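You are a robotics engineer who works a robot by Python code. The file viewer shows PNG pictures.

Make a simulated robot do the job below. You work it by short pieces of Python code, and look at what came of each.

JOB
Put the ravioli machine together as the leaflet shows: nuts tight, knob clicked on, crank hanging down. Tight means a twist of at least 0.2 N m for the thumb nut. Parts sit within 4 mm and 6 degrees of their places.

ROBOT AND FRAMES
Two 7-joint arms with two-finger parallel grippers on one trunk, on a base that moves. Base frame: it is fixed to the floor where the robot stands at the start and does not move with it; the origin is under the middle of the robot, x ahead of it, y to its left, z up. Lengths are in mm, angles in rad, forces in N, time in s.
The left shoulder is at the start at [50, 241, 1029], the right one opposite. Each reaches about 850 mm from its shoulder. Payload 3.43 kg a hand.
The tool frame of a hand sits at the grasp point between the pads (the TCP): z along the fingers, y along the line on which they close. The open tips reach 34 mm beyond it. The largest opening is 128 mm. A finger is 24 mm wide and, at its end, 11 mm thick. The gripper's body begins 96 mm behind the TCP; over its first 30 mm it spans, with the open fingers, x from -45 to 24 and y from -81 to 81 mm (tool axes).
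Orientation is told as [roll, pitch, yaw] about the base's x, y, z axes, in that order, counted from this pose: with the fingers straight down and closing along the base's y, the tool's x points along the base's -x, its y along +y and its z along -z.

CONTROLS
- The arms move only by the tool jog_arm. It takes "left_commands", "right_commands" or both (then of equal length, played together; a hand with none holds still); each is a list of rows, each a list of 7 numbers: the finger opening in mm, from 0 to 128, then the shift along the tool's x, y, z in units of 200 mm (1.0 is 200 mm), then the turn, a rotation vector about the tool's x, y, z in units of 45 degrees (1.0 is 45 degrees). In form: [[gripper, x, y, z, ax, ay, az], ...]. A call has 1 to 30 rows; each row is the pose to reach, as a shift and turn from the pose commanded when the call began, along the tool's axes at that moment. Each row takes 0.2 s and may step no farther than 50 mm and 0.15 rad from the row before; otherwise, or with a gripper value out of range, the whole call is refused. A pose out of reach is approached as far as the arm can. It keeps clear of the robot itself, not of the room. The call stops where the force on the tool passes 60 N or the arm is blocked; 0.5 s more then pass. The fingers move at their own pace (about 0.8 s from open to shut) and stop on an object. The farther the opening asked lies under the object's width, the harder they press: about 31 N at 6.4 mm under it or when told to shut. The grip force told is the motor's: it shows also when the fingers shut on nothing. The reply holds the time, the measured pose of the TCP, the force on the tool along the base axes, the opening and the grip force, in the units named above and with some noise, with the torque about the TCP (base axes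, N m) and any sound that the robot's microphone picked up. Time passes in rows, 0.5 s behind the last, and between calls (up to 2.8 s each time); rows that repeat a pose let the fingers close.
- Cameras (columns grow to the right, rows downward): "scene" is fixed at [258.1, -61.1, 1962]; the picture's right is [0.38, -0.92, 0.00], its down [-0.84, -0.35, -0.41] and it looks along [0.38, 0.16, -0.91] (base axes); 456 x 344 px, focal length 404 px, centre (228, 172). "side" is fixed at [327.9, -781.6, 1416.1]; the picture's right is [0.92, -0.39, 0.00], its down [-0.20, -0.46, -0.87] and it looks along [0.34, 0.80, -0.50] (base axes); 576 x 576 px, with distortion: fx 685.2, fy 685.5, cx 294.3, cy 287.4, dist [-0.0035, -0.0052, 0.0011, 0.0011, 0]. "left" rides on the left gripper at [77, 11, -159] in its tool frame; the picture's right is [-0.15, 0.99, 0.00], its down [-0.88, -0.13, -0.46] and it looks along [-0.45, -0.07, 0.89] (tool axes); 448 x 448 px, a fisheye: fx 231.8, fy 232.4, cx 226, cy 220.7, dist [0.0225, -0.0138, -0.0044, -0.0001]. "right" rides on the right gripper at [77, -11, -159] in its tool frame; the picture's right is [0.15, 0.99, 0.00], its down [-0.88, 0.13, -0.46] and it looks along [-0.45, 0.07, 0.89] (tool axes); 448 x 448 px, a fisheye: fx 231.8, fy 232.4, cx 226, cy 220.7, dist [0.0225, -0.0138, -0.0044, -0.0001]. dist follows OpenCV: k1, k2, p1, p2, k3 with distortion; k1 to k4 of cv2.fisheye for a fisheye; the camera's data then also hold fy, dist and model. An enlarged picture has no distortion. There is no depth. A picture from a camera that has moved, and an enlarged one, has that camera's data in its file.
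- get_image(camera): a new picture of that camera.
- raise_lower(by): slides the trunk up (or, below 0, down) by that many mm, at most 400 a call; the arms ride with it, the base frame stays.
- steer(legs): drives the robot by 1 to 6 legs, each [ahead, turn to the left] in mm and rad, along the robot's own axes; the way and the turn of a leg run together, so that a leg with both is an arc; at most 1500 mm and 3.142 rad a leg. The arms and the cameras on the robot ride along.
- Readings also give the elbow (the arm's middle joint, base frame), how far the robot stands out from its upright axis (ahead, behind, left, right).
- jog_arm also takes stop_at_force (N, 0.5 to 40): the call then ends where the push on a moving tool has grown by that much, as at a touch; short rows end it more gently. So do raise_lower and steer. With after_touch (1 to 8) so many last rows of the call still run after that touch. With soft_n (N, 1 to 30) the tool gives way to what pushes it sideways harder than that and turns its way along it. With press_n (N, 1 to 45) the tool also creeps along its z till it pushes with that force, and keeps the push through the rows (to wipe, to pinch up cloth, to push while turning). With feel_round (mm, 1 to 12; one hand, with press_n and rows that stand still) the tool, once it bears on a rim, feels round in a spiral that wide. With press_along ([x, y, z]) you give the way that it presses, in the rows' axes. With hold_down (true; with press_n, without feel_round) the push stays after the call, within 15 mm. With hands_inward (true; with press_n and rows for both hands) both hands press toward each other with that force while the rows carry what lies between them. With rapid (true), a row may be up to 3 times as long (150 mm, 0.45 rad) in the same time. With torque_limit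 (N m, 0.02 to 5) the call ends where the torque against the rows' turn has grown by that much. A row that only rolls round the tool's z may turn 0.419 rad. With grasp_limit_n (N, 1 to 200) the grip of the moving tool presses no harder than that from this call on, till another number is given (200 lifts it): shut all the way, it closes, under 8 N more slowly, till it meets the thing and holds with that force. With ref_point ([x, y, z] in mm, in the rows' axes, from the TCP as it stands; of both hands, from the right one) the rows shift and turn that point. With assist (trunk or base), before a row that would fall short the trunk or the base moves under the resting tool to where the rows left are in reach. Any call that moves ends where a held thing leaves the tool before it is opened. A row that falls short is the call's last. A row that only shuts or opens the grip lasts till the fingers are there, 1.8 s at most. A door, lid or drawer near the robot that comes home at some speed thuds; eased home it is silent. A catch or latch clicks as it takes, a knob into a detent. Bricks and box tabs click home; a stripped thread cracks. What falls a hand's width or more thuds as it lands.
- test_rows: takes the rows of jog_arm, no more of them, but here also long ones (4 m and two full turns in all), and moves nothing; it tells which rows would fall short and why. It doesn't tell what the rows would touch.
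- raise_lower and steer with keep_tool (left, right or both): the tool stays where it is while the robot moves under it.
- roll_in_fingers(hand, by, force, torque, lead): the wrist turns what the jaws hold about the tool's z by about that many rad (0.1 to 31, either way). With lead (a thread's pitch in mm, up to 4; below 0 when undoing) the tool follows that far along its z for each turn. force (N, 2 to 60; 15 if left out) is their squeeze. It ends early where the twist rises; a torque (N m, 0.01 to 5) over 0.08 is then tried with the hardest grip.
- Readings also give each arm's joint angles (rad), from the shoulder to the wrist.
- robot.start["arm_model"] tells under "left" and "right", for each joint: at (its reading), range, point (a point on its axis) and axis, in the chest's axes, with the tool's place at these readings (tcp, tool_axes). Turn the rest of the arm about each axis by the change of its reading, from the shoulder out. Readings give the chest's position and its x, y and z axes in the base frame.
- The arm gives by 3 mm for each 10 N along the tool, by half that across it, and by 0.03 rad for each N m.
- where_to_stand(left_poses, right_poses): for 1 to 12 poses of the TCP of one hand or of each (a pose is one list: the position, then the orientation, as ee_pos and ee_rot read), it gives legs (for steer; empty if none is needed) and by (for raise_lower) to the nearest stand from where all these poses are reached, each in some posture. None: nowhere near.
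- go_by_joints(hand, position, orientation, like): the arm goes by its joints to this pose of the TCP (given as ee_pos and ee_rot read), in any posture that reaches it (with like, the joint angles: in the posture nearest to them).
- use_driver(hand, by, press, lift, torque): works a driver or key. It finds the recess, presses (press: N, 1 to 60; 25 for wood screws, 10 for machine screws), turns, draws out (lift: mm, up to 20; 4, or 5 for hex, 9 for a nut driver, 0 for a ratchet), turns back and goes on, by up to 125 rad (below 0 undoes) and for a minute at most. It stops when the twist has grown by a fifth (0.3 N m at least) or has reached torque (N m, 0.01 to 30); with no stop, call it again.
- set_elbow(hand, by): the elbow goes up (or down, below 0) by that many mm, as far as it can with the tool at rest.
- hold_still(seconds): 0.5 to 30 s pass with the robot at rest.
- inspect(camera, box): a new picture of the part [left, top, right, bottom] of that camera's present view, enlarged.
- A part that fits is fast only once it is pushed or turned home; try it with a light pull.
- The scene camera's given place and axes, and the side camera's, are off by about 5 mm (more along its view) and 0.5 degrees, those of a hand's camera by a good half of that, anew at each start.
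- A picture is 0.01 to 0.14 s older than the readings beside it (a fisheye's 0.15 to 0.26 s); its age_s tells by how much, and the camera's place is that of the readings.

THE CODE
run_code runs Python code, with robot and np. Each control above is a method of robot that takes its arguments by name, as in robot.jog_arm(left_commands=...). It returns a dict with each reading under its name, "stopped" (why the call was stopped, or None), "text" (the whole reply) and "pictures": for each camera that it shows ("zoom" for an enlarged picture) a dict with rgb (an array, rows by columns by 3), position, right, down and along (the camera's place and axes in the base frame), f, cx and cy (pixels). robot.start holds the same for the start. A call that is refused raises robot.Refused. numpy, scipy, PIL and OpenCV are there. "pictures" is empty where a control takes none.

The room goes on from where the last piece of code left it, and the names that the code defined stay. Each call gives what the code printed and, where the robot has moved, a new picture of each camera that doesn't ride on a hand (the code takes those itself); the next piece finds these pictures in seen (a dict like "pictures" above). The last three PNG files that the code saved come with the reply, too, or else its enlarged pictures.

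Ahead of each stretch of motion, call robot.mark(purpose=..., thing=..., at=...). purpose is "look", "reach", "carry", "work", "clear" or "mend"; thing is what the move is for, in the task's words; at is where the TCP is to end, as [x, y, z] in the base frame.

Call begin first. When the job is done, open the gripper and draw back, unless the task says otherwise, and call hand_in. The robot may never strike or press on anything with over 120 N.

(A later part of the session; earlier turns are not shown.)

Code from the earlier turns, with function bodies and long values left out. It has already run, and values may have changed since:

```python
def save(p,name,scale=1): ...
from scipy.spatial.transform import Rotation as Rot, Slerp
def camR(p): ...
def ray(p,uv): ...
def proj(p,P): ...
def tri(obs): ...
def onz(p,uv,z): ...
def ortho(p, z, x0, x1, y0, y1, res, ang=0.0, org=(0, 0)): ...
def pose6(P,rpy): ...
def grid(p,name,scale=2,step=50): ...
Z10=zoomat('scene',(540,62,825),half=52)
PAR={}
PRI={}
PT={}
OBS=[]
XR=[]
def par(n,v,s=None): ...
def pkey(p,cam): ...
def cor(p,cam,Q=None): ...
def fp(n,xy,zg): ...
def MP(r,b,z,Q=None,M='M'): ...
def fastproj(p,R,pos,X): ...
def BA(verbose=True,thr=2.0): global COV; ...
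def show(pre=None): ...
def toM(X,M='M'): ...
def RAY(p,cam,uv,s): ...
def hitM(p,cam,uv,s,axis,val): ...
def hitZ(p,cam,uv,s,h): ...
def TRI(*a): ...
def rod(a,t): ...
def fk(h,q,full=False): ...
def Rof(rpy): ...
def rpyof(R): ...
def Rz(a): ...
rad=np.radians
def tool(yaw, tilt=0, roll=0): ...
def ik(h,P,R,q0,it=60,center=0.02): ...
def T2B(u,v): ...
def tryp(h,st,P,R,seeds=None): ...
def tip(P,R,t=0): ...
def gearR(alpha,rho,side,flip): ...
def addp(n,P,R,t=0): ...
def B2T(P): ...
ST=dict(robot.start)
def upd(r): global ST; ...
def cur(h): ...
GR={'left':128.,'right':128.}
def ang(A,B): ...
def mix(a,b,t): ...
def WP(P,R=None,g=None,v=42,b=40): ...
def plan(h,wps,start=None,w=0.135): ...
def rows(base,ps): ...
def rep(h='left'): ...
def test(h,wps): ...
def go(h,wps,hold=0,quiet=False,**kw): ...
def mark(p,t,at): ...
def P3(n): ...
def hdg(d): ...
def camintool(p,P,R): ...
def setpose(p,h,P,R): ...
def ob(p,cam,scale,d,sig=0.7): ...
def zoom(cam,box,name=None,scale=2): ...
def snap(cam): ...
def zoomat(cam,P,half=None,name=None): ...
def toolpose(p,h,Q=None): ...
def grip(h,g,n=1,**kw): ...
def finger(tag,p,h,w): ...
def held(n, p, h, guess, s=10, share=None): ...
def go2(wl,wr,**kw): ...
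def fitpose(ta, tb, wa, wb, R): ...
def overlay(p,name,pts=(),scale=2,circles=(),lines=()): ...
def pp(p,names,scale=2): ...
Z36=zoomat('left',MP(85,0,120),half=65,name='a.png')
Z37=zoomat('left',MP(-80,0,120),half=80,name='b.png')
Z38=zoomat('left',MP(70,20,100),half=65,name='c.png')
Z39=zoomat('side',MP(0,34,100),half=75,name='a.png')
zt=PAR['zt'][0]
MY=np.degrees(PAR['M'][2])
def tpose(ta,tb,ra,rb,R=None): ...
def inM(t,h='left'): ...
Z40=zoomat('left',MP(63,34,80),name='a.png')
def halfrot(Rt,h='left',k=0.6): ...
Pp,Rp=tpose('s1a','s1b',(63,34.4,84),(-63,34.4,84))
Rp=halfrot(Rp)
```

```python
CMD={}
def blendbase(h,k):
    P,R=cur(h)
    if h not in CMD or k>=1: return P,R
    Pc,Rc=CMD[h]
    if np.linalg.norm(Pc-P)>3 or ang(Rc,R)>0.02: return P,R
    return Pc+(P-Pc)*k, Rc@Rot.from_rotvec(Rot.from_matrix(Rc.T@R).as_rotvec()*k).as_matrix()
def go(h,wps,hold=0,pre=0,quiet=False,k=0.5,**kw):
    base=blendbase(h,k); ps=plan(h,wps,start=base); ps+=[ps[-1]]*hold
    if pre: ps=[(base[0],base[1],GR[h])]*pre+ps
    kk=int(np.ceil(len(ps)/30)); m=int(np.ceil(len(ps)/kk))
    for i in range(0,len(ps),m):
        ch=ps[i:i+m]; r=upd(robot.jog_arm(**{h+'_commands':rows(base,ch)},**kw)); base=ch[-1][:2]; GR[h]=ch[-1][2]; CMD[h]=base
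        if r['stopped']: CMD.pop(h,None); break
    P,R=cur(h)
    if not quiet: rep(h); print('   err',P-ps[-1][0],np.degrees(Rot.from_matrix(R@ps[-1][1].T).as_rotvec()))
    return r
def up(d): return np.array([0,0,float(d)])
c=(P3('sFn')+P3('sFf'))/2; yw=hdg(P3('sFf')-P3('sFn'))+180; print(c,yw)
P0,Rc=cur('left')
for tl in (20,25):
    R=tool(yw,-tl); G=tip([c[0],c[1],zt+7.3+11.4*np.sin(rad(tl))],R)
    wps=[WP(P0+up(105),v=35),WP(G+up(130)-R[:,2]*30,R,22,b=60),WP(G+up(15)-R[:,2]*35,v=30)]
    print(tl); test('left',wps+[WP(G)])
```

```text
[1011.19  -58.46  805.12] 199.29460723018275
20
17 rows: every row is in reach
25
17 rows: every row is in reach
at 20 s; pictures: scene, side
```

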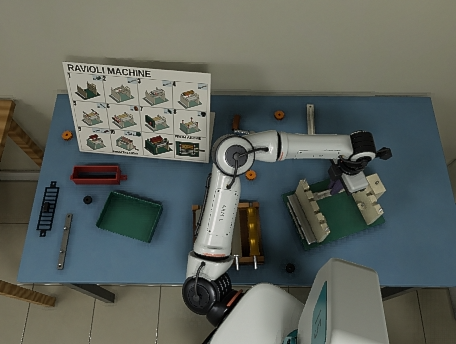

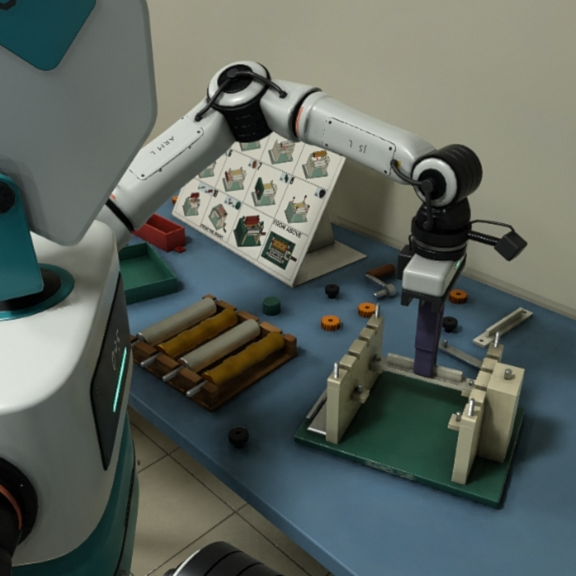

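```python
mark('clear','scraper',P0+up(105))
grip('left',20)
tl=22; R=tool(yw,-tl); G=tip([c[0],c[1],zt+7.3+11.4*np.sin(rad(tl))],R)
mark('reach','second scraper',G)
go('left',[WP(P0+up(110),v=35),WP(G+up(130)-R[:,2]*30,R,22,b=60),WP(G+up(10)-R[:,2]*25,v=30)],k=1)
Z42=zoomat('left',c,half=75,name='a.png'); overlay(Z42,'a.png',['sFn','sFf']); pp(Z42,['sFn','sFf'])
Z43=zoomat('side',MP(0,34,80),half=75,name='b.png')
```

```text
t=21.1 stop: None | pos [ 770.2 -186.   908.1] rpy [  0.    -0.29 131.44] F [-0.3 -0.3 -0.2] T [ 0.03  0.04 -0.01] w 20.0 gf 0.0 
   q [ 2.17  0.47 -2.1   1.47 -1.02  1.42  0.27] elb [ 625.9   74.6 1180.3] chest z 1027.0
   > left joints allow a turn about the tool's z of: [3.316, -2.967]
t=25.3 stop: None | pos [991.  -65.1 875.7] rpy [   0.06   21.6  -160.83] F [-0.5 -0.6  0.6] T [ 0.05  0.01 -0.03] w 22.0 gf 0.2 
   q [ 1.93  0.46 -2.17  0.89 -1.36  1.25  1.01] elb [ 652.7   61.7 1118. ] chest z 1027.4
   > left joints allow a turn about the tool's z of: [4.014, -1.92]
   err [ 0.67  0.67 -0.04] [-0.18  0.36 -0.15]
{'sFn': (494, 788), 'sFf': (401, 141)}
at 25 s; pictures: scene, side, a.png, b.png
```

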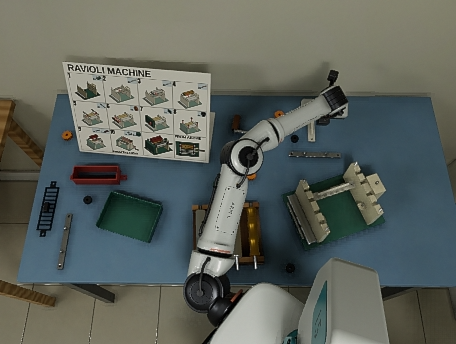

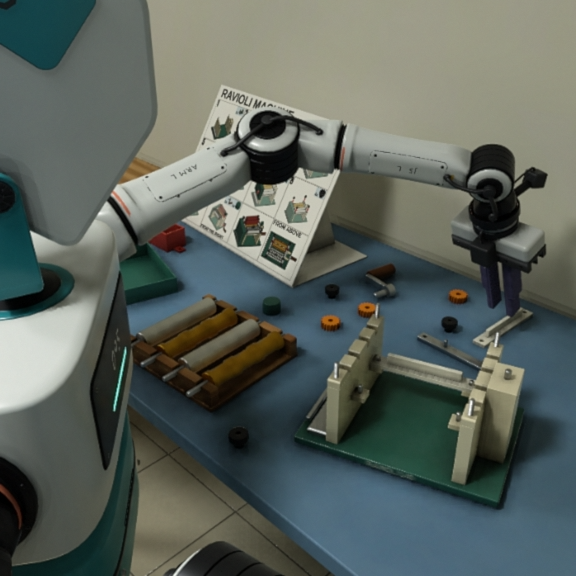

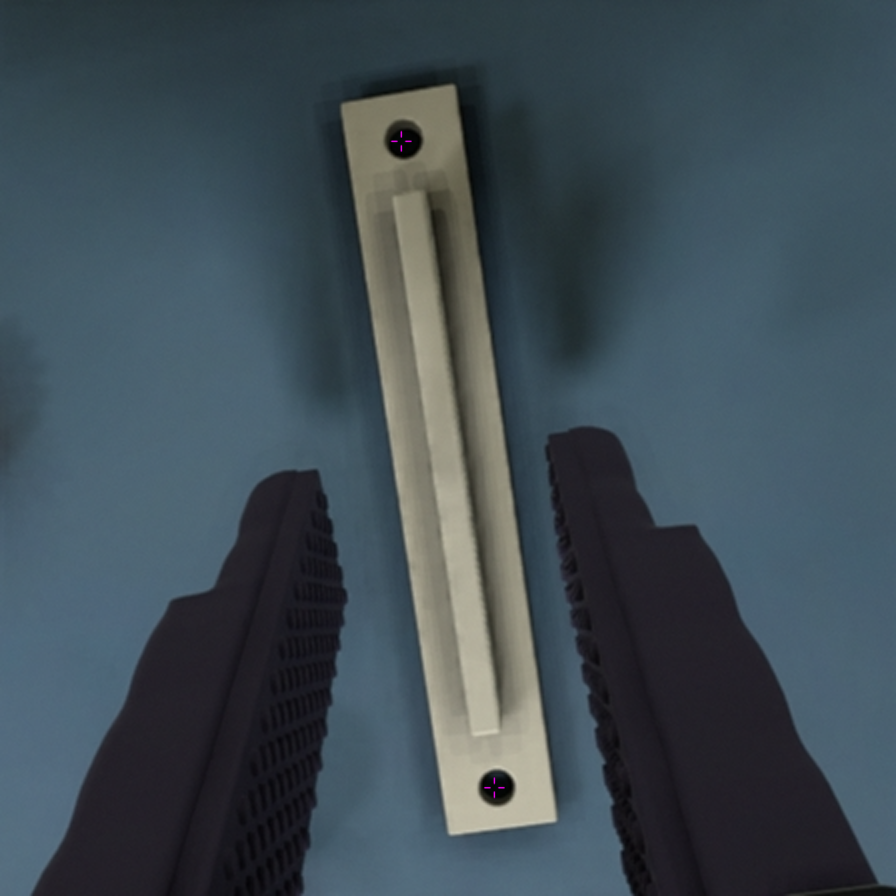

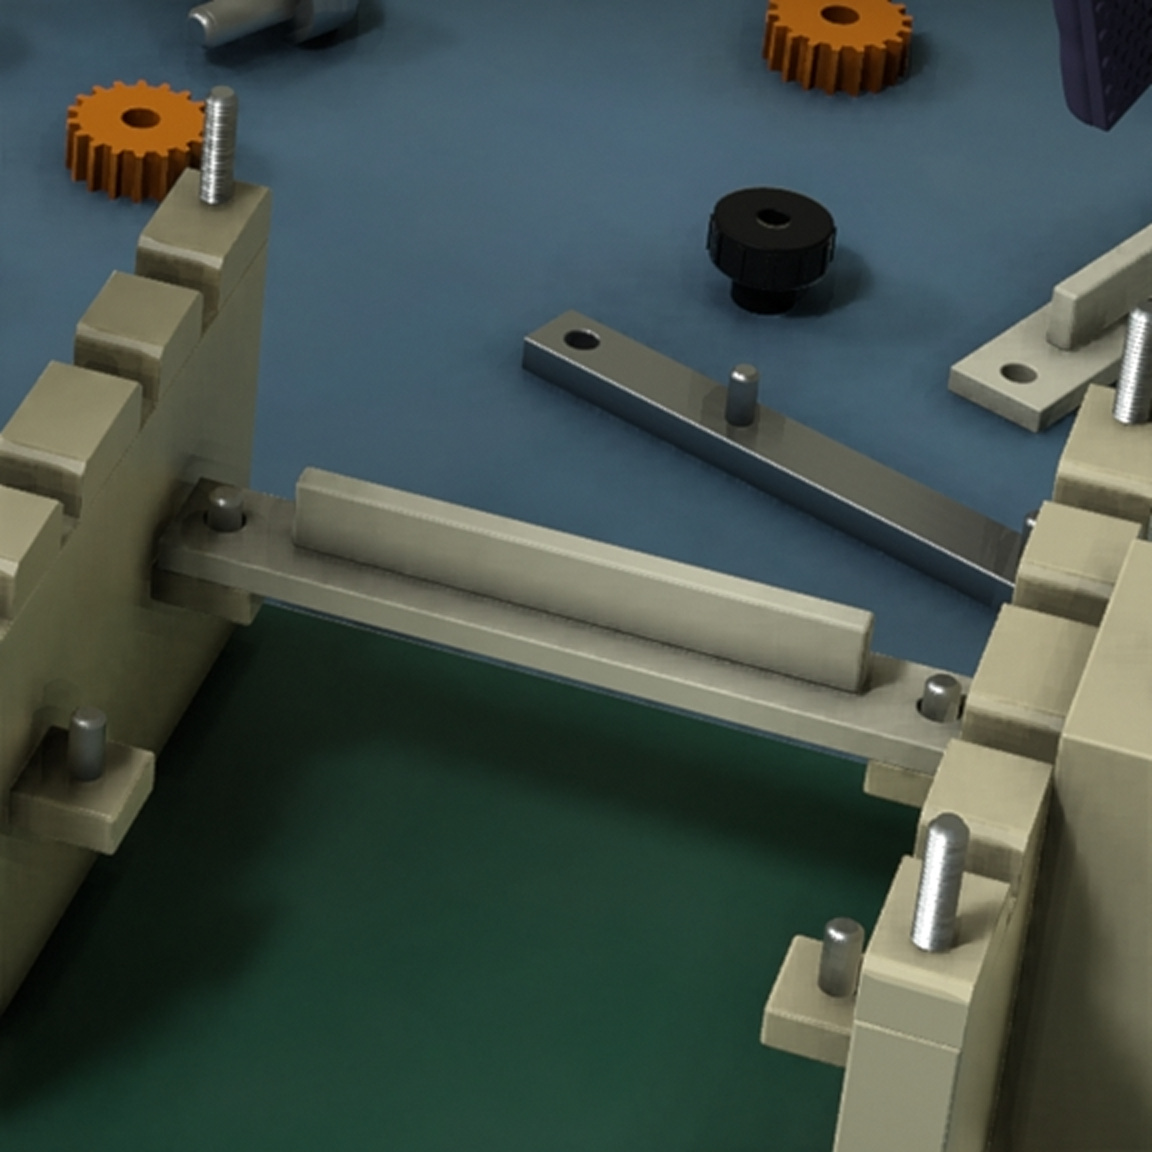

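```python
_plan=plan
def plan(h,wps,start=None,w=0.135):
    ps=_plan(h,wps,start,w)
    # openings change in one step where their segment begins
    gs=[GR[h]]
    for q in wps: gs.append(gs[-1] if q['g'] is None else q['g'])
    if len(set(gs))==1: return ps
    idx=_plan_idx(h,wps,start,w)
    return [(P,R,gs[min(len(wps),int(np.ceil(i-0.12)) if i>0.12 else 1)]) for (P,R,g),i in zip(ps,idx)]
def _plan_idx(h,wps,start,w):
    g0=GR[h]; GR[h]=0.
    try: return [p[2] for p in _plan(h,[{**q,'g':i+1.} for i,q in enumerate(wps)],start,w)]
    finally: GR[h]=g0
ob(Z42,'left',2,dict(sFn=(497,787),sFf=(404,139))); BA(False); zt=PAR['zt'][0]
c=(P3('sFn')+P3('sFf'))/2; yw=hdg(P3('sFf')-P3('sFn'))+180
R=tool(yw,-tl); G=tip([c[0],c[1],zt+7.3+11.4*np.sin(rad(tl))],R)
go('left',[WP(G,R,v=14)])
grip('left',0)
Z44=zoom('left',[166,80,286,200],'a.png'); 
Z45=zoomat('side',c,half=60,name='b.png')
def intool(X,h='left'):
    P,R=cur(h); return R.T@(np.array(X)-P)
print(intool(P3('sFf')),intool(P3('sFn'))); pp(Z44,['sFf']); pp(Z45,['sFf','sFn'])
```

```text
t=26.5 stop: None | pos [1000.   -62.3  842.5] rpy [  -0.11   22.12 -160.83] F [-0.2 -0.2 -0.6] T [-0.01  0.   -0.02] w 22.0 gf 0.0 
   q [ 1.86  0.45 -2.18  0.86 -1.38  1.19  1.01] elb [ 659.6   58.5 1101.3] chest z 1027.4
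   > left joints allow a turn about the tool's z of: [4.014, -1.92]
   err [ 0.61  0.61 -0.08] [ 0.14 -0.07 -0.06]
t=27.5 stop: None | pos [998.9 -61.3 843.5] rpy [  -0.11   22.29 -160.89] F [-0.7  1.4  2.3] T [0.01 0.04 0.01] w 5.0 gf 31.3 
   q [ 1.87  0.45 -2.18  0.87 -1.39  1.19  1.02] elb [ 659.9   59.4 1102. ] chest z 1027.4
   > left joints allow a turn about the tool's z of: [4.014, -1.92]
[55.47  1.6  64.18] [-61.1    1.86  16.39]
{'sFf': (401, 442)}
{'sFf': (774, 442), 'sFn': (361, 716)}
at 28 s; pictures: scene, side, a.png, b.png
```

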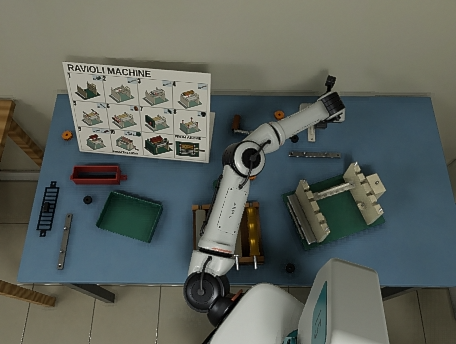

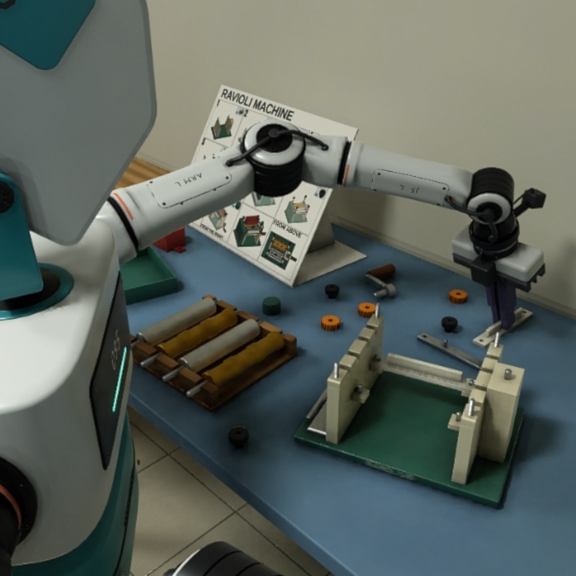

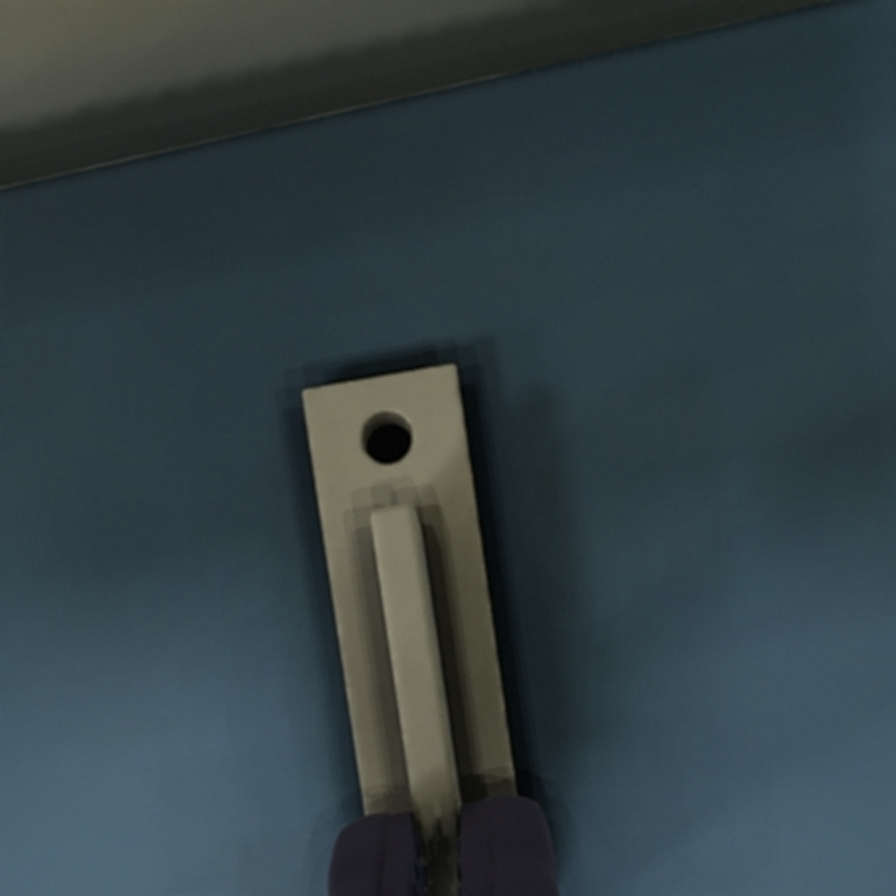

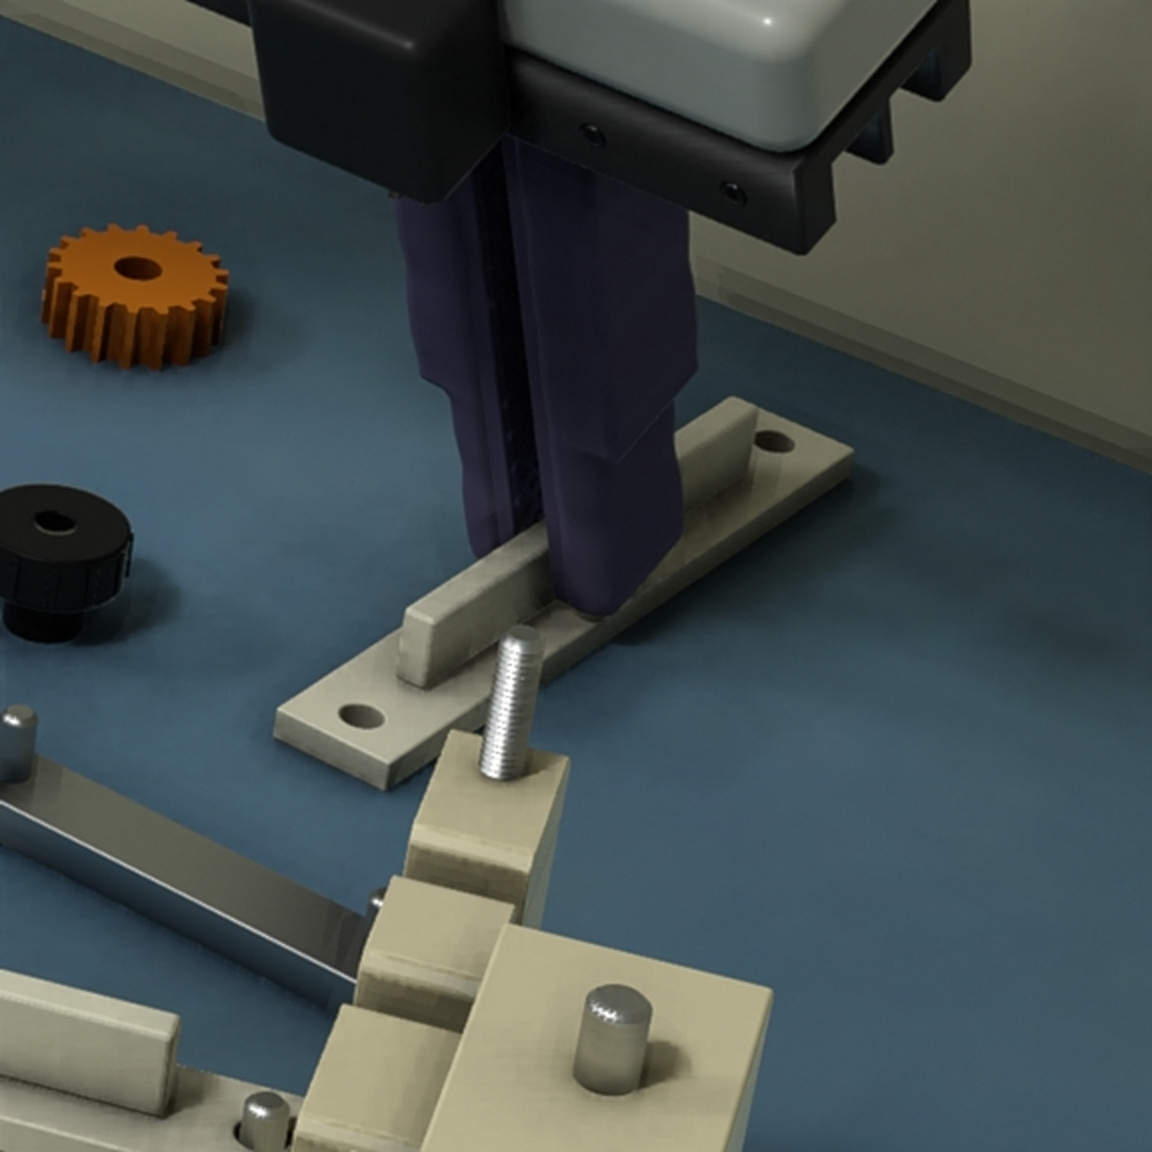

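```python
a_=intool(P3('sFf')); b_=intool(P3('sFn')); a_[1]=0; b_[1]=0
par('t_s2a',a_,[2,2,2]); par('t_s2b',b_,[2,2,2])
XR.append(lambda Q:[(np.linalg.norm(Q['t_s2a']-Q['t_s2b'])-2*Q['pin'][0])/0.1,(Q['t_s2a'][1]+Q['t_s2b'][1])/0.3])
Pp,Rp=tpose('s2a','s2b',(63,-34.4,124),(-63,-34.4,124),tool(MY+180,-tl))
P0,Rc=cur('left')
mark('carry','second scraper',Pp-up(53))
wps=[WP(P0+up(165)-Rc[:,2]*10,v=35,b=70),WP(Pp+up(50),Rp,b=35),WP(Pp,v=20)]
r=test('left',wps+[WP(Pp-up(55))])
if 'short' not in r['text']:
    go('left',wps)
    print(inM('s2a'),inM('s2b'))
    Z46=zoomat('left',MP(70,-20,100),half=65,name='a.png')
    held('s2a',Z46,'left',None); held('s2b',Z46,'left',None)
    pp(Z46,['s2a','studFR','peg','pinBR','pinFR','boxBR','boxFR'])
    Z47=zoomat('side',MP(0,-34,100),half=75,name='b.png'); pp(Z47,['s2a','s2b','pinFL','pinFR'])
```

```text
17 rows: every row is in reach
t=31.1 stop: None | pos [ 708.4 -221.7  960.7] rpy [  0.23  22.4  131.61] F [0.3 0.7 0.4] T [-0.04 -0.04 -0.01] w 5.0 gf 31.0 
   q [ 2.28  0.68 -1.91  1.94 -1.25  1.19  0.66] elb [ 600.5  141.6 1186.5] chest z 1027.1
   > left joints allow a turn about the tool's z of: [3.665, -2.618]
   err [-1.16 -0.22 -1.12] [-0.23  0.08  0.09]
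[ 62.47 -35.44 123.03] [-63.52 -35.63 122.78]
{'s2a': (551, 510), 'studFR': (776, 323), 'peg': (281, 238), 'pinBR': (232, 633), 'pinFR': (567, 580), 'boxBR': (126, 208), 'boxFR': (455, 147)}
{'s2a': (982, 566), 's2b': (203, 362), 'pinFL': (196, 582), 'pinFR': (952, 795)}
at 31 s; pictures: scene, side, a.png, b.png
```

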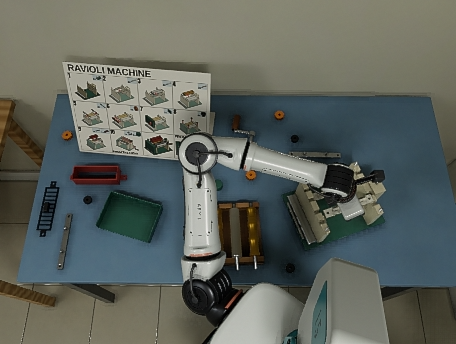

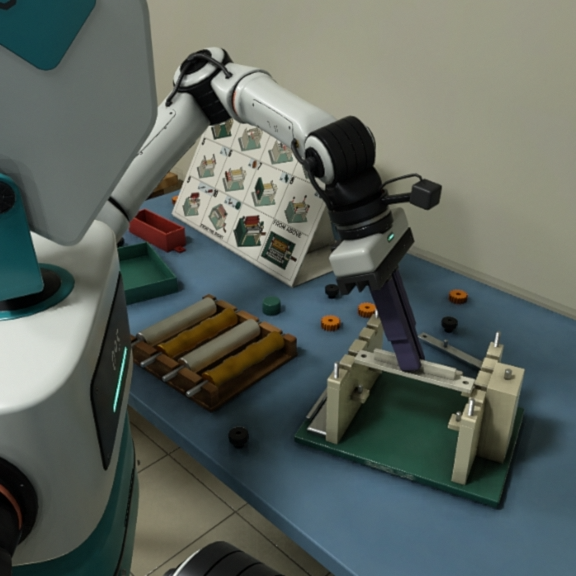

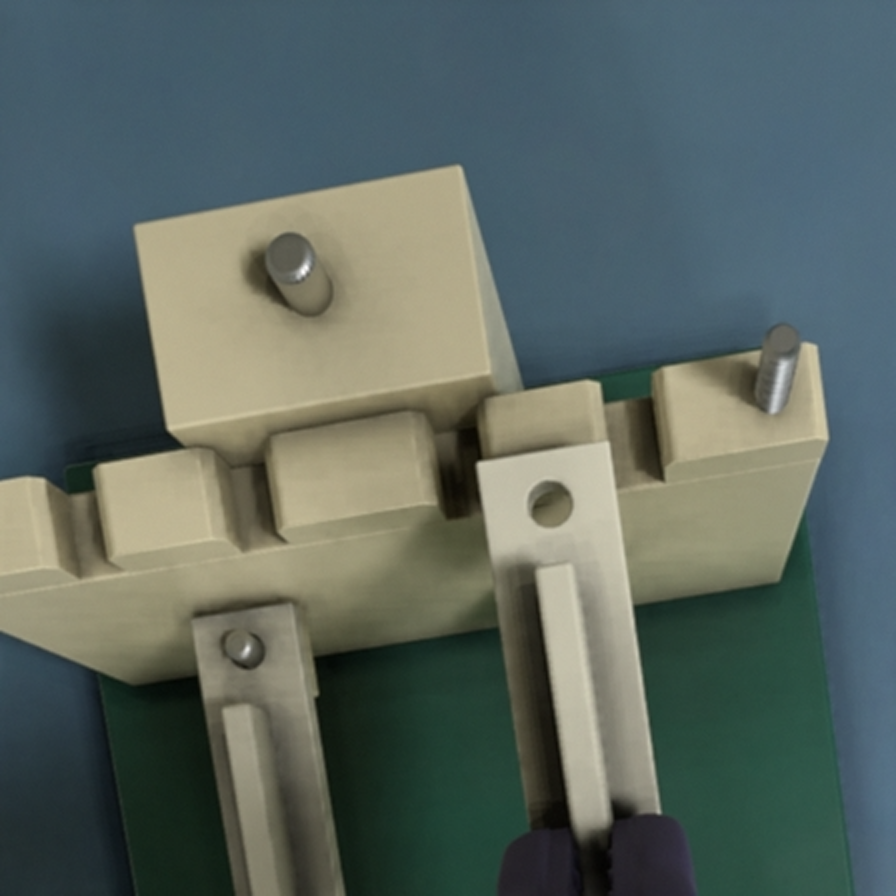

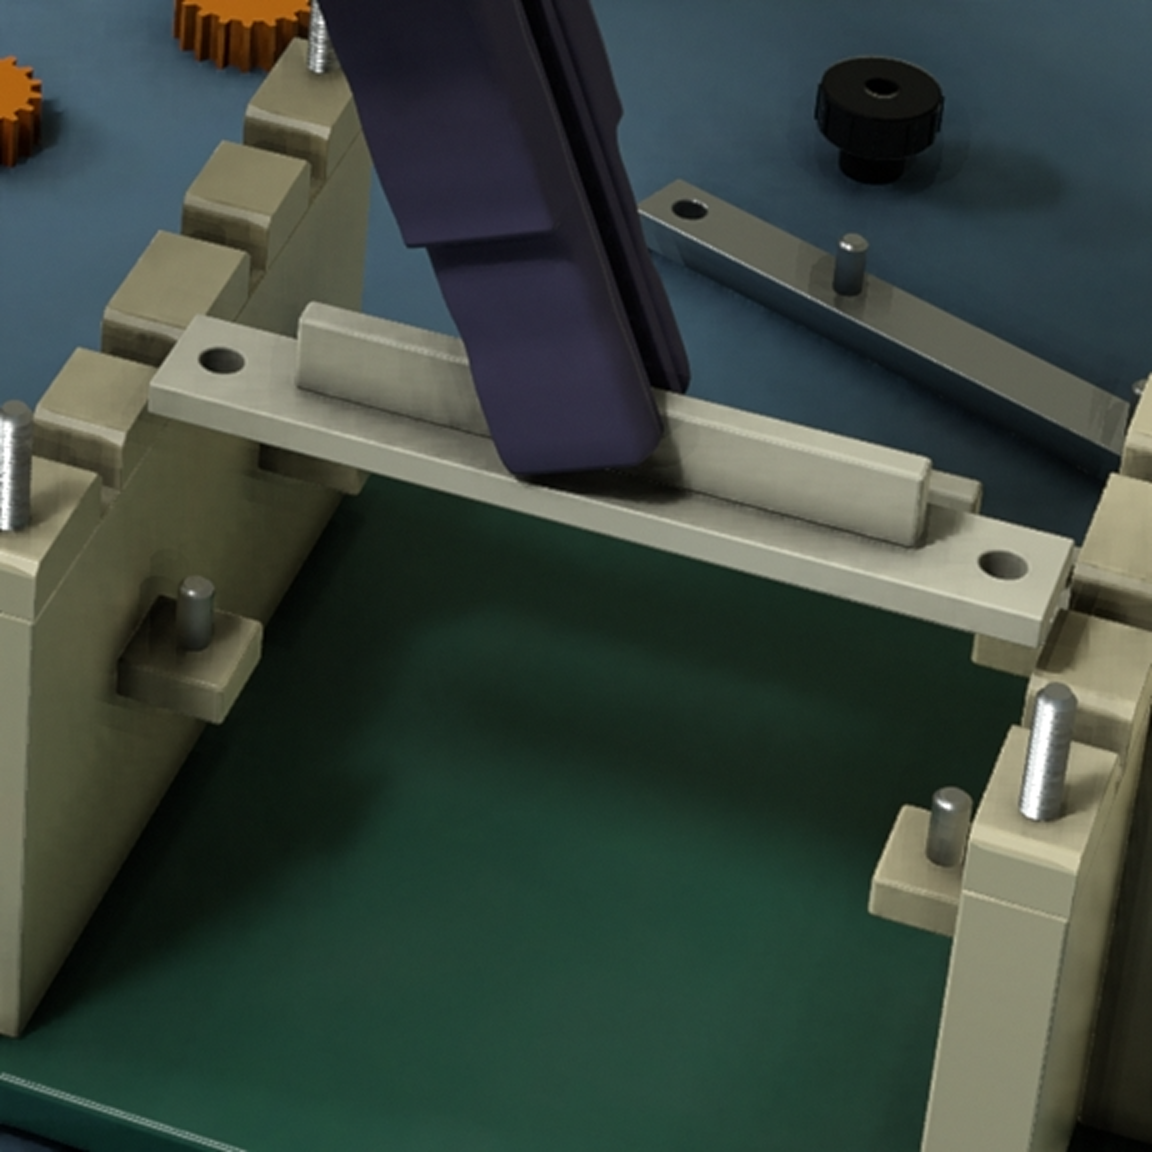

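```python
for n in ['Z13','Z22','Z28','Z32','Z33','Z34','Z36','Z38','Z40','Z42','Z44','Z46']:
    p=globals()[n]; gp,gR=p['given']
    print(n,'given-derived',gp-p['position'],Rot.from_matrix(gR@camR(p).T).as_rotvec()*1000,'noise',PAR.get(pkey(p,'left'),np.zeros(6))*[1,1,1,1000,1000,1000],p['age_s'])
print(ST['text'])
c_=np.array(ST['chest position']); A_=np.array(ST['chest axes']).T; P,R=fk('left',ST['left_joint angles']); print(c_+A_@P,cur('left')[0],np.degrees(rpyof(A_@R)))
```

```text
Z13 given-derived [-1.78  0.24 -0.78] [ 4.57  2.14 -4.82] noise [-0.17 -0.14  0.03  0.52 -0.66  2.15] 0.179
Z22 given-derived [-1.71  0.18  0.1 ] [ 0.  0. -0.] noise [-0.2   0.17 -0.03 -0.34 -0.4  -0.59] 0.185
Z28 given-derived [-1.63  0.42 -0.9 ] [-1.69  1.71 -4.7 ] noise [-0.36  0.09 -0.11 -0.04 -0.49 -0.21] 0.159
Z32 given-derived [-2.32 -0.8  -0.47] [-3.4   0.8  -2.42] noise [ 0.15 -0.14 -0.05  0.23  0.21  0.1 ] 0.156
Z33 given-derived [-2.52 -0.7  -0.47] [-3.86  0.44 -2.52] noise [0. 0. 0. 0. 0. 0.] 0.171
Z34 given-derived [-1.7   0.23  0.17] [-0.9   2.42 -3.55] noise [ 0.29  0.02  0.13 -0.22  0.55 -0.05] 0.183
Z36 given-derived [-0.9   0.51  0.1 ] [-1.06  3.27 -1.99] noise [-0.38  0.1   0.02 -0.33 -0.4  -0.66] 0.154
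Z38 given-derived [-1.45 -0.5   0.06] [-4.82  3.35 -4.55] noise [ 0.21 -0.04  0.01  0.21  0.5   0.02] 0.166
Z40 given-derived [-2.23  0.76  0.4 ] [-3.21 -0.1  -3.99] noise [0. 0. 0. 0. 0. 0.] 0.18
Z42 given-derived [-1.79  0.45  0.01] [ 0.37 -0.36 -5.6 ] noise [-0.13  0.06  0.06 -0.15 -0.24 -0.06] 0.164
Z44 given-derived [-1.25 -1.89 -0.3 ] [-0.35 -1.61 -5.36] noise [0. 0. 0. 0. 0. 0.] 0.159
Z46 given-derived [-0.17 -0.11 -0.19] [-3.47  1.59 -5.74] noise [0. 0. 0. 0. 0. 0.] 0.184
time: 31.1
left_ee_pos: [708.4, -221.7, 960.7]
left_ee_rot: [0.004, 0.391, 2.297]
left_contact_force: [0.3, 0.7, 0.4]
left_wrist_torque: [-0.04, -0.04, -0.01]
left_width: 5.0
left_grasp_force: 31.0
left_joint angles: [2.281, 0.679, -1.913, 1.943, -1.255, 1.189, 0.66]
left_elbow: [600.5, 141.6, 1186.5]
right_ee_pos: [379.1, -590.8, 878.8]
right_ee_rot: [0.0, 0.0, -0.303]
right_contact_force: [-0.4, -0.1, 0.8]
right_wrist_torque: [0.0, 0.0, -0.01]
right_width: 60.2
right_grasp_force: 0.0
right_joint angles: [2.285, 1.616, -1.873, 2.445, -1.267, 1.854, -2.264]
right_elbow: [126.5, -728.7, 1023.2]
left joints allow a turn about the tool's z of: [3.665, -2.618]
trunk travel left (down, up): [-199.0, 202.0]
robot x, y, heading: [238.3, -189.8, -0.305]
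stands out: [488.0, 280.0, 488.0, 615.0]
chest position: [238.8, -185.2, 1027.1]
chest axes: [[0.9538, -0.3003, 0.0], [0.3003, 0.9538, 0.0], [0.0, 0.0, 1.0]]
[ 710.1  -221.75  960.48] [ 708.4 -221.7  960.7] [  0.29  22.42 131.47]
at 31 s; pictures: none, as the robot has not moved
```

```python
ob(Z46,'left',2,dict(s2a=(550,503),studFR=(784,337),peg=(290,252),boxBR=(134,225),boxFR=(463,164)),1.0)
ob(Z47,'side',2,dict(s2a=(1003,564),s2b=(222,360)))
import copy
# pose of each hand picture from the two sources; noise term centred on the stated camera pose
POS={}
for n,v in list(globals().items()):
    if n.startswith('Z') and isinstance(v,dict) and 'given' in v and 'tool' in v:
        h='right' if n=='Z15' else 'left'; POS[pkey(v,h)]=(h,v['position'].copy(),camR(v),v['given'])
for k in POS:
    if k in PAR: PRI[k]=(np.zeros(6),np.array([3,3,3,.006,.006,.006]))
par('w_left',[1.7,0,0.2,.002,-.001,.004],[3,3,3,.006,.006,.006]); par('w_right',np.zeros(6),[3,3,3,.006,.006,.006])
SG=np.array([.3,.3,.3,.0007,.0007,.0007])
def posres(Q):
    out=[]
    for k,(h,pos,R,(gp,gR)) in POS.items():
        if k not in Q: continue
        d=Q[k]; w=Q['w_'+h]
        out.append(np.r_[pos+R@d[:3]-(gp+w[:3]), R@d[3:]-(GD[k]+w[3:])]/SG)
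    return np.concatenate(out)
GD={k:Rot.from_matrix(v[3][1]@v[2].T).as_rotvec() for k,v in POS.items()}
XR.append(posres)
BA(); show(['c_','zt','M','t_','w_'])
print((posres(PAR).reshape(-1,6)*SG*[1,1,1,1000,1000,1000]))
for k in POS:
    if k in PAR: print(k,POS[k][2]@PAR[k][:3],POS[k][2]@PAR[k][3:]*1000)
```

```text
rms 0.5446883540107256
  big scene boxFL [ 2.25 -0.12]
  big left hopNR [-2.17 -0.95]
c_scene [ -2.48  -0.31 -10.84   0.6    6.83  10.48] +- [2.02 1.75 1.17 1.3  1.46 0.61]
c_side [-0.6   3.05 -7.62  3.01  0.56  1.87] +- [1.24 1.16 1.14 0.67 0.74 0.4 ]
c_left [ 1.12  1.3   3.51  1.77 -5.53  9.81] +- [0.26 0.47 0.51 1.64 1.3  1.58]
c_right [-1.8  -0.46 -0.89  1.06 -5.35 -1.75] +- [2.4  2.23 2.37 4.71 5.11 4.49]
zt [798.77] +- [1.12]
M [ 743.46 -208.28  -48.62] +- [0.98 1.01 0.05]
t_s1a [61.94  0.09 37.92] +- [0.27 0.16 0.52]
t_s1b [-64.13   0.12  37.91] +- [0.31 0.27 0.56]
t_s2a [56.01 -0.06 64.61] +- [0.31 0.32 0.62]
t_s2b [-60.54   0.1   16.55] +- [0.39 0.4  0.62]
w_left [ 1.73  0.23  0.07 -0.   -0.    0.  ] +- [0.92 0.93 0.92 0.   0.   0.  ]
w_right [-0.12 -0.67 -0.44 -0.    0.   -0.  ] +- [1.96 2.03 1.94 0.   0.   0.  ]
[[-0.14 -0.48  0.01 -0.61  0.15 -0.25]
 [-0.   -0.01 -0.   -0.04  0.   -0.  ]
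 [ 0.07  0.14 -0.28  0.1   0.07 -0.58]
 [ 0.23 -0.01  0.56  0.07 -0.25  0.01]
 [ 0.    0.45  0.03  0.45  0.01  0.02]
 [-0.25 -0.09 -0.24 -0.09  0.23  0.19]
 [-0.02 -0.11 -0.03 -0.06  0.07  0.09]
 [-0.13  0.69 -0.09  0.6   0.12  0.2 ]
 [-0.05 -0.21 -0.06 -0.25  0.1   0.16]
 [ 0.31 -0.17  0.23 -0.23 -0.53  0.1 ]]
n_left_269.9_149.7_1302.8 [-0.19 -0.02 -0.7 ] [ 3.03  1.1  -3.59]
n_right_251.0_-188.1_1316.0 [-0.5  -1.99  0.94] [-2.68  0.09 -0.37]
n_left_407.5_201.1_1058.0 [ 0.08  0.55 -0.11] [-0.83 -1.12  0.91]
n_left_411.0_201.2_1000.5 [ 0.32  0.64 -0.27] [-2.55  0.27 -3.21]
n_left_440.3_129.3_1000.7 [-0.59 -0.12 -0.36] [-3.88 -0.38 -0.91]
n_left_461.0_118.7_1210.6 [-0.22  0.37  0.  ] [-1.92  1.46 -1.88]
n_left_713.4_-213.1_1209.1 [0.81 0.63 0.14] [-2.05  2.15 -0.42]
n_left_814.1_-248.1_1122.1 [0.14 0.42 0.04] [-5.15  2.28 -2.86]
n_left_1006.9_-71.1_1051.9 [-0.12  0.47  0.02] [-0.82 -1.45 -3.95]
n_left_707.7_-236.5_1137.1 [ 1.86 -0.05  0.12] [-4.63 -0.12 -4.15]
at 31 s; pictures: none, as the robot has not moved
```

```python
def mk(sy):
    al=np.array([-0.45,-0.0664*sy,0.8906]); al/=np.linalg.norm(al); ri=np.cross(al,[0,0,1.]); ri/=np.linalg.norm(ri)
    if ri[1]<0: ri=-ri
    return np.array([77.,11.3*sy,-159]),np.array([ri,np.cross(al,ri),al]).T
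MOUNT={'left':mk(1),'right':mk(-1)}; print(MOUNT['left'][1].T)
def usegiven(p):
    if isinstance(p,dict) and 'given' in p:
        p['position']=p['given'][0].copy(); p['right'],p['down'],p['along']=p['given'][1].T
XR.remove(posres)
for k in [k for k in PAR if k.startswith(('n_left','n_right','w_'))]: del PAR[k]; del PRI[k]
for n,v in list(globals().items()):
    if n.startswith(('Z','H')): usegiven(v)
for f in PT.values():
    for cl in (f.__closure__ or ()): usegiven(cl.cell_contents)
NS=[.15,.15,.2,.0003,.0003,.0003]
for o in OBS:
    usegiven(o[0])
    if o[1] in MOUNT and pkey(o[0],o[1]) not in PAR: par(pkey(o[0],o[1]),np.zeros(6),NS)
def setpose(p,h,P=None,R=None): return p
_CUR={}
def cur(h):
    key=(h,ST['time'])
    if key not in _CUR:
        p=robot.get_image(camera=h)['pictures'][h]; Rt=camR(p)@MOUNT[h][1].T; _CUR[key]=(np.array(p['position'])-Rt@MOUNT[h][0],Rt)
    return _CUR[key][0].copy(),_CUR[key][1].copy()
BA(); show(['c_','zt','M','t_','stud','pin','fing','peg'])
for k in PAR:
    if k.startswith('n_l'): print(k,PAR[k]*[1,1,1,1000,1000,1000])
print(cur('left')[0],np.degrees(rpyof(cur('left')[1])),CMD['left'][0],np.degrees(rpyof(CMD['left'][1])),cur('right')[0],ST['right_ee_pos'])
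print(inM('s2a'),inM('s2b'))
```

```text
[[-0.15  0.99  0.  ]
 [-0.88 -0.13 -0.45]
 [-0.45 -0.07  0.89]]
rms 0.5906714857647306
  big scene boxFL [ 2.26 -0.05]
  big left hopNR [-2.24 -0.93]
  big left sNr2 [-0.06  2.16]
c_scene [ -2.94   0.55 -10.95  -0.02   6.31  10.89] +- [1.75 1.47 0.59 1.2  1.36 0.44]
c_side [-2.23  3.78 -7.3   3.13  0.34  2.24] +- [0.71 0.73 0.47 0.61 0.61 0.32]
c_left [ 0.63  1.76  4.13  2.53 -4.89  8.74] +- [0.16 0.4  0.45 1.17 0.69 0.76]
c_right [-2.19 -1.36 -0.76  3.85 -6.93 -2.74] +- [2.32 2.14 2.1  3.9  4.14 3.91]
zt [798.33] +- [0.65]
M [ 741.57 -207.82  -48.64] +- [0.2  0.21 0.04]
stud [ 81.12  73.91 133.49] +- [0.08 0.1  0.52]
pin [63.   34.4  77.55] +- [0.07 0.1  0.51]
peg [107.22  -0.2  131.38] +- [0.11 0.21 0.54]
fing [11.12  0.5  34.28] +- [0.2  1.5  0.42]
t_s1a [61.8   0.25 38.51] +- [0.22 0.14 0.5 ]
t_s1b [-64.22   0.02  38.79] +- [0.27 0.26 0.5 ]
t_s2a [56.07  0.14 64.95] +- [0.27 0.3  0.57]
t_s2b [-60.57  -0.1   17.24] +- [0.35 0.39 0.57]
n_left_268.1_149.9_1302.0 [-0.07  0.01 -0.01 -0.04 -0.07 -0.02]
n_left_405.8_201.3_1058.1 [-0.01 -0.06  0.2   0.02 -0.06  0.1 ]
n_left_409.4_201.6_999.6 [-0.08  0.04 -0.38  0.01 -0.06 -0.02]
n_left_438.0_128.5_1000.2 [-0.01  0.14  0.1  -0.11 -0.   -0.01]
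n_left_459.3_118.9_1210.8 [ 0.12 -0.04  0.2   0.01  0.1   0.  ]
n_left_712.5_-212.6_1209.2 [ 0.1  -0.08 -0.02  0.08  0.12  0.06]
n_left_812.7_-248.6_1122.2 [-0.09  0.4   0.35 -0.27 -0.06 -0.04]
n_left_1005.1_-70.6_1051.9 [ 0.11 -0.02  0.02  0.01  0.11 -0.01]
n_left_707.5_-236.6_1136.9 [-0.12 -0.23 -0.27  0.23 -0.11 -0.03]
[ 708.07 -221.94  960.48] [  0.41  22.4  131.62] [ 709.56 -221.48  961.82] [  0.    22.29 131.43] [ 379.71 -591.73  881.03] [379.1, -590.8, 878.8]
[ 65.04 -34.74 123.46] [-60.98 -34.71 123.14]
at 31 s; pictures: none, as the robot has not moved
```

```python
zt=PAR['zt'][0]; MY=np.degrees(PAR['M'][2])
def rep(h='left'):
    P,R=cur(h)
    print('t=%.1f'%ST['time'],'| pos',P,'rpy',np.degrees(rpyof(R)),'F',np.array(ST[h+'_contact_force']),'T',np.array(ST[h+'_wrist_torque']),'w',ST[h+'_width'],'gf',ST[h+'_grasp_force'],'\n   q',np.array(ST[h+'_joint angles']),'elb',np.array(ST[h+'_elbow']),'chest z',ST['chest position'][2])
    known=('time','left_','right_','trunk travel','robot x','stands out','chest','left joints allow','right joints allow')
    for l in ST['text'].split('\n'):
        if l.strip() and not l.startswith(known): print('   >',l)
Pp,Rp=tpose('s2a','s2b',(63,-34.4,86),(-63,-34.4,86),tool(MY+180,-tl))
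go('left',[WP(Pp+up(33),Rp,v=6,b=2),WP(Pp,v=12)],k=1)
print(inM('s2a'),inM('s2b'))
Z48=zoomat('side',MP(0,-34,80),half=75); held('s2a_',snap('left'),'left',None,share='s2a'); held('s2b_',snap('left'),'left',None,share='s2b'); overlay(Z48,'a.png',['s2a_','s2b_'])
```

```text
t=32.5 | pos [ 707.56 -220.85  923.88] rpy [ -0.34  22.06 131.39] F [-0.3 -0.1  0. ] T [ 0.02 -0.02  0.01] w 5.0 gf 30.9 
   q [ 2.23  0.68 -1.96  2.   -1.35  1.13  0.72] elb [ 608.1  140.8 1175.1] chest z 1027.1
   err [ 0.72 -0.41  0.67] [ 0.35 -0.11  0.04]
[ 63.66 -33.86  86.41] [-62.35 -33.95  86.83]
at 32 s; pictures: scene, side, a.png
```

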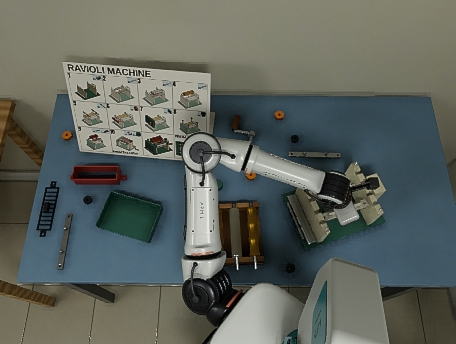

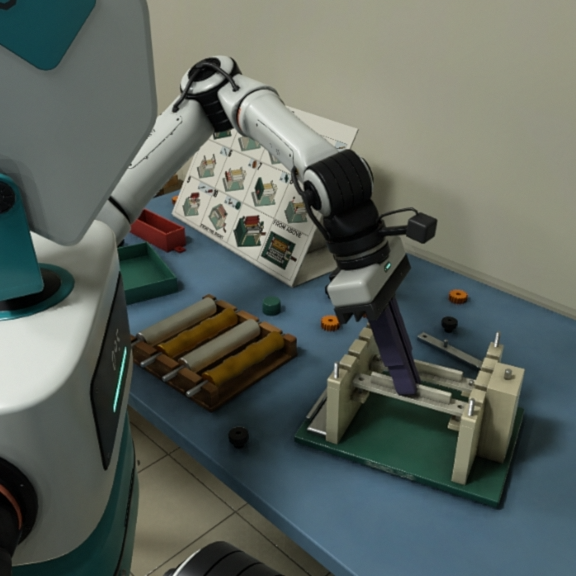

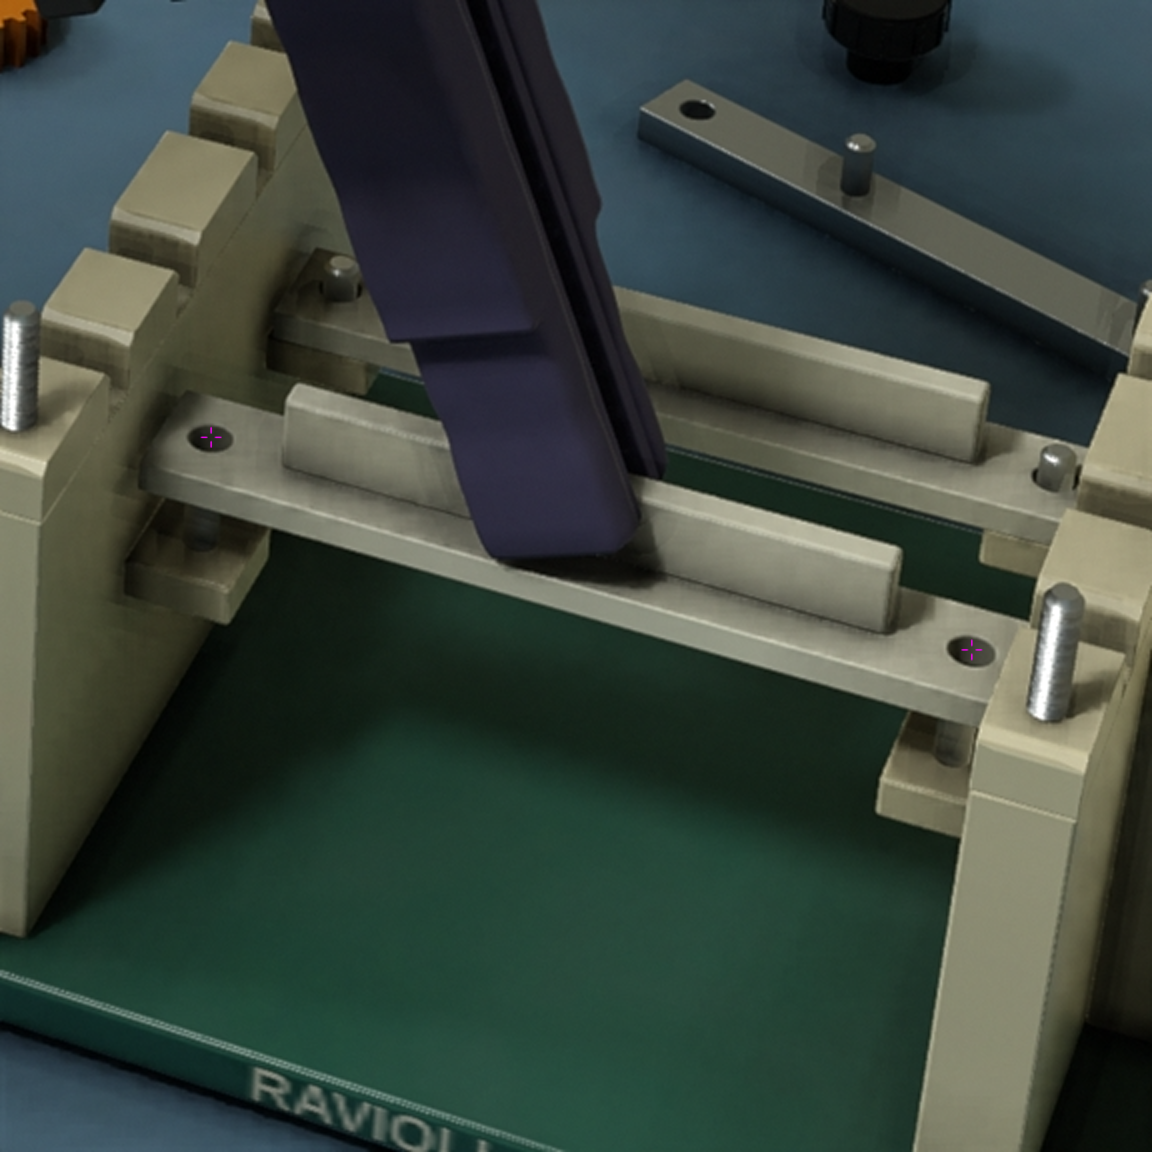

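```python
Pp,Rp=tpose('s2a','s2b',(63,-34.4,84),(-63,-34.4,84),cur('left')[1])
go('left',[WP(Pp,Rp,v=3,b=0.5),WP(Pp-up(16),v=4)],k=1,stop_at_force=6)
print(inM('s2a'),inM('s2b'))
Z48=zoomat('side',MP(0,-34,80),half=75,name='a.png')
for n in ('t1','t2','t3','t4'): print(n,P3(n),PAR['htip'])
for uv in [(238,168),(344,165),(248,687),(360,683),(290,108),(474,98),(657,89),(843,80),(291,150),(478,141),(660,131),(846,123),(303,692),(497,682),(692,673),(888,662)]: print('roller',uv,hitZ(Z10,'scene',uv,2.5,PAR['htip'][0]))
```

```text
t=34.3 | pos [ 706.85 -220.76  909.47] rpy [ -0.15  22.47 131.33] F [ 0.2  0.  -0.1] T [ 0.05  0.06 -0.02] w 5.0 gf 30.5 
   q [ 2.21  0.69 -1.97  2.03 -1.39  1.1   0.74] elb [ 607.8  140.6 1169.5] chest z 1027.0
   > stopped in row 6 (left hand): the force on the tool changed by as much as was asked; the commanded pose now lies on the row's line, as far along as the tool got
   err [ 0.17 -0.17  4.25] [-0.28 -0.02 -0.08]
[ 63.4  -34.61  72.55] [-62.62 -34.44  72.06]
t1 [416.57  82.51 827.51] [29.18]
t2 [437.69  36.9  827.51] [29.18]
t3 [458.73  -8.56 827.51] [29.18]
t4 [480.1  -55.3  827.51] [29.18]
roller (238, 168) [572.85 170.1  827.51]
roller (344, 165) [584.36 143.74 827.51]
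roller (248, 687) [444.85 111.04 827.51]
roller (360, 683) [456.58  84.58 827.51]
roller (290, 108) [593.89 163.85 827.51]
roller (474, 98) [615.27 118.34 827.51]
roller (657, 89) [636.33  72.89 827.51]
roller (843, 80) [657.73  26.59 827.51]
roller (291, 150) [582.93 158.8  827.51]
roller (478, 141) [604.25 112.6  827.51]
roller (660, 131) [625.37  67.69 827.51]
roller (846, 123) [646.41  21.48 827.51]
roller (303, 692) [448.96  97.34 827.51]
roller (497, 682) [470.01  51.81 827.51]
roller (692, 673) [490.97   5.87 827.51]
roller (888, 662) [512.54 -40.22 827.51]
at 34 s; pictures: scene, side, a.png
```

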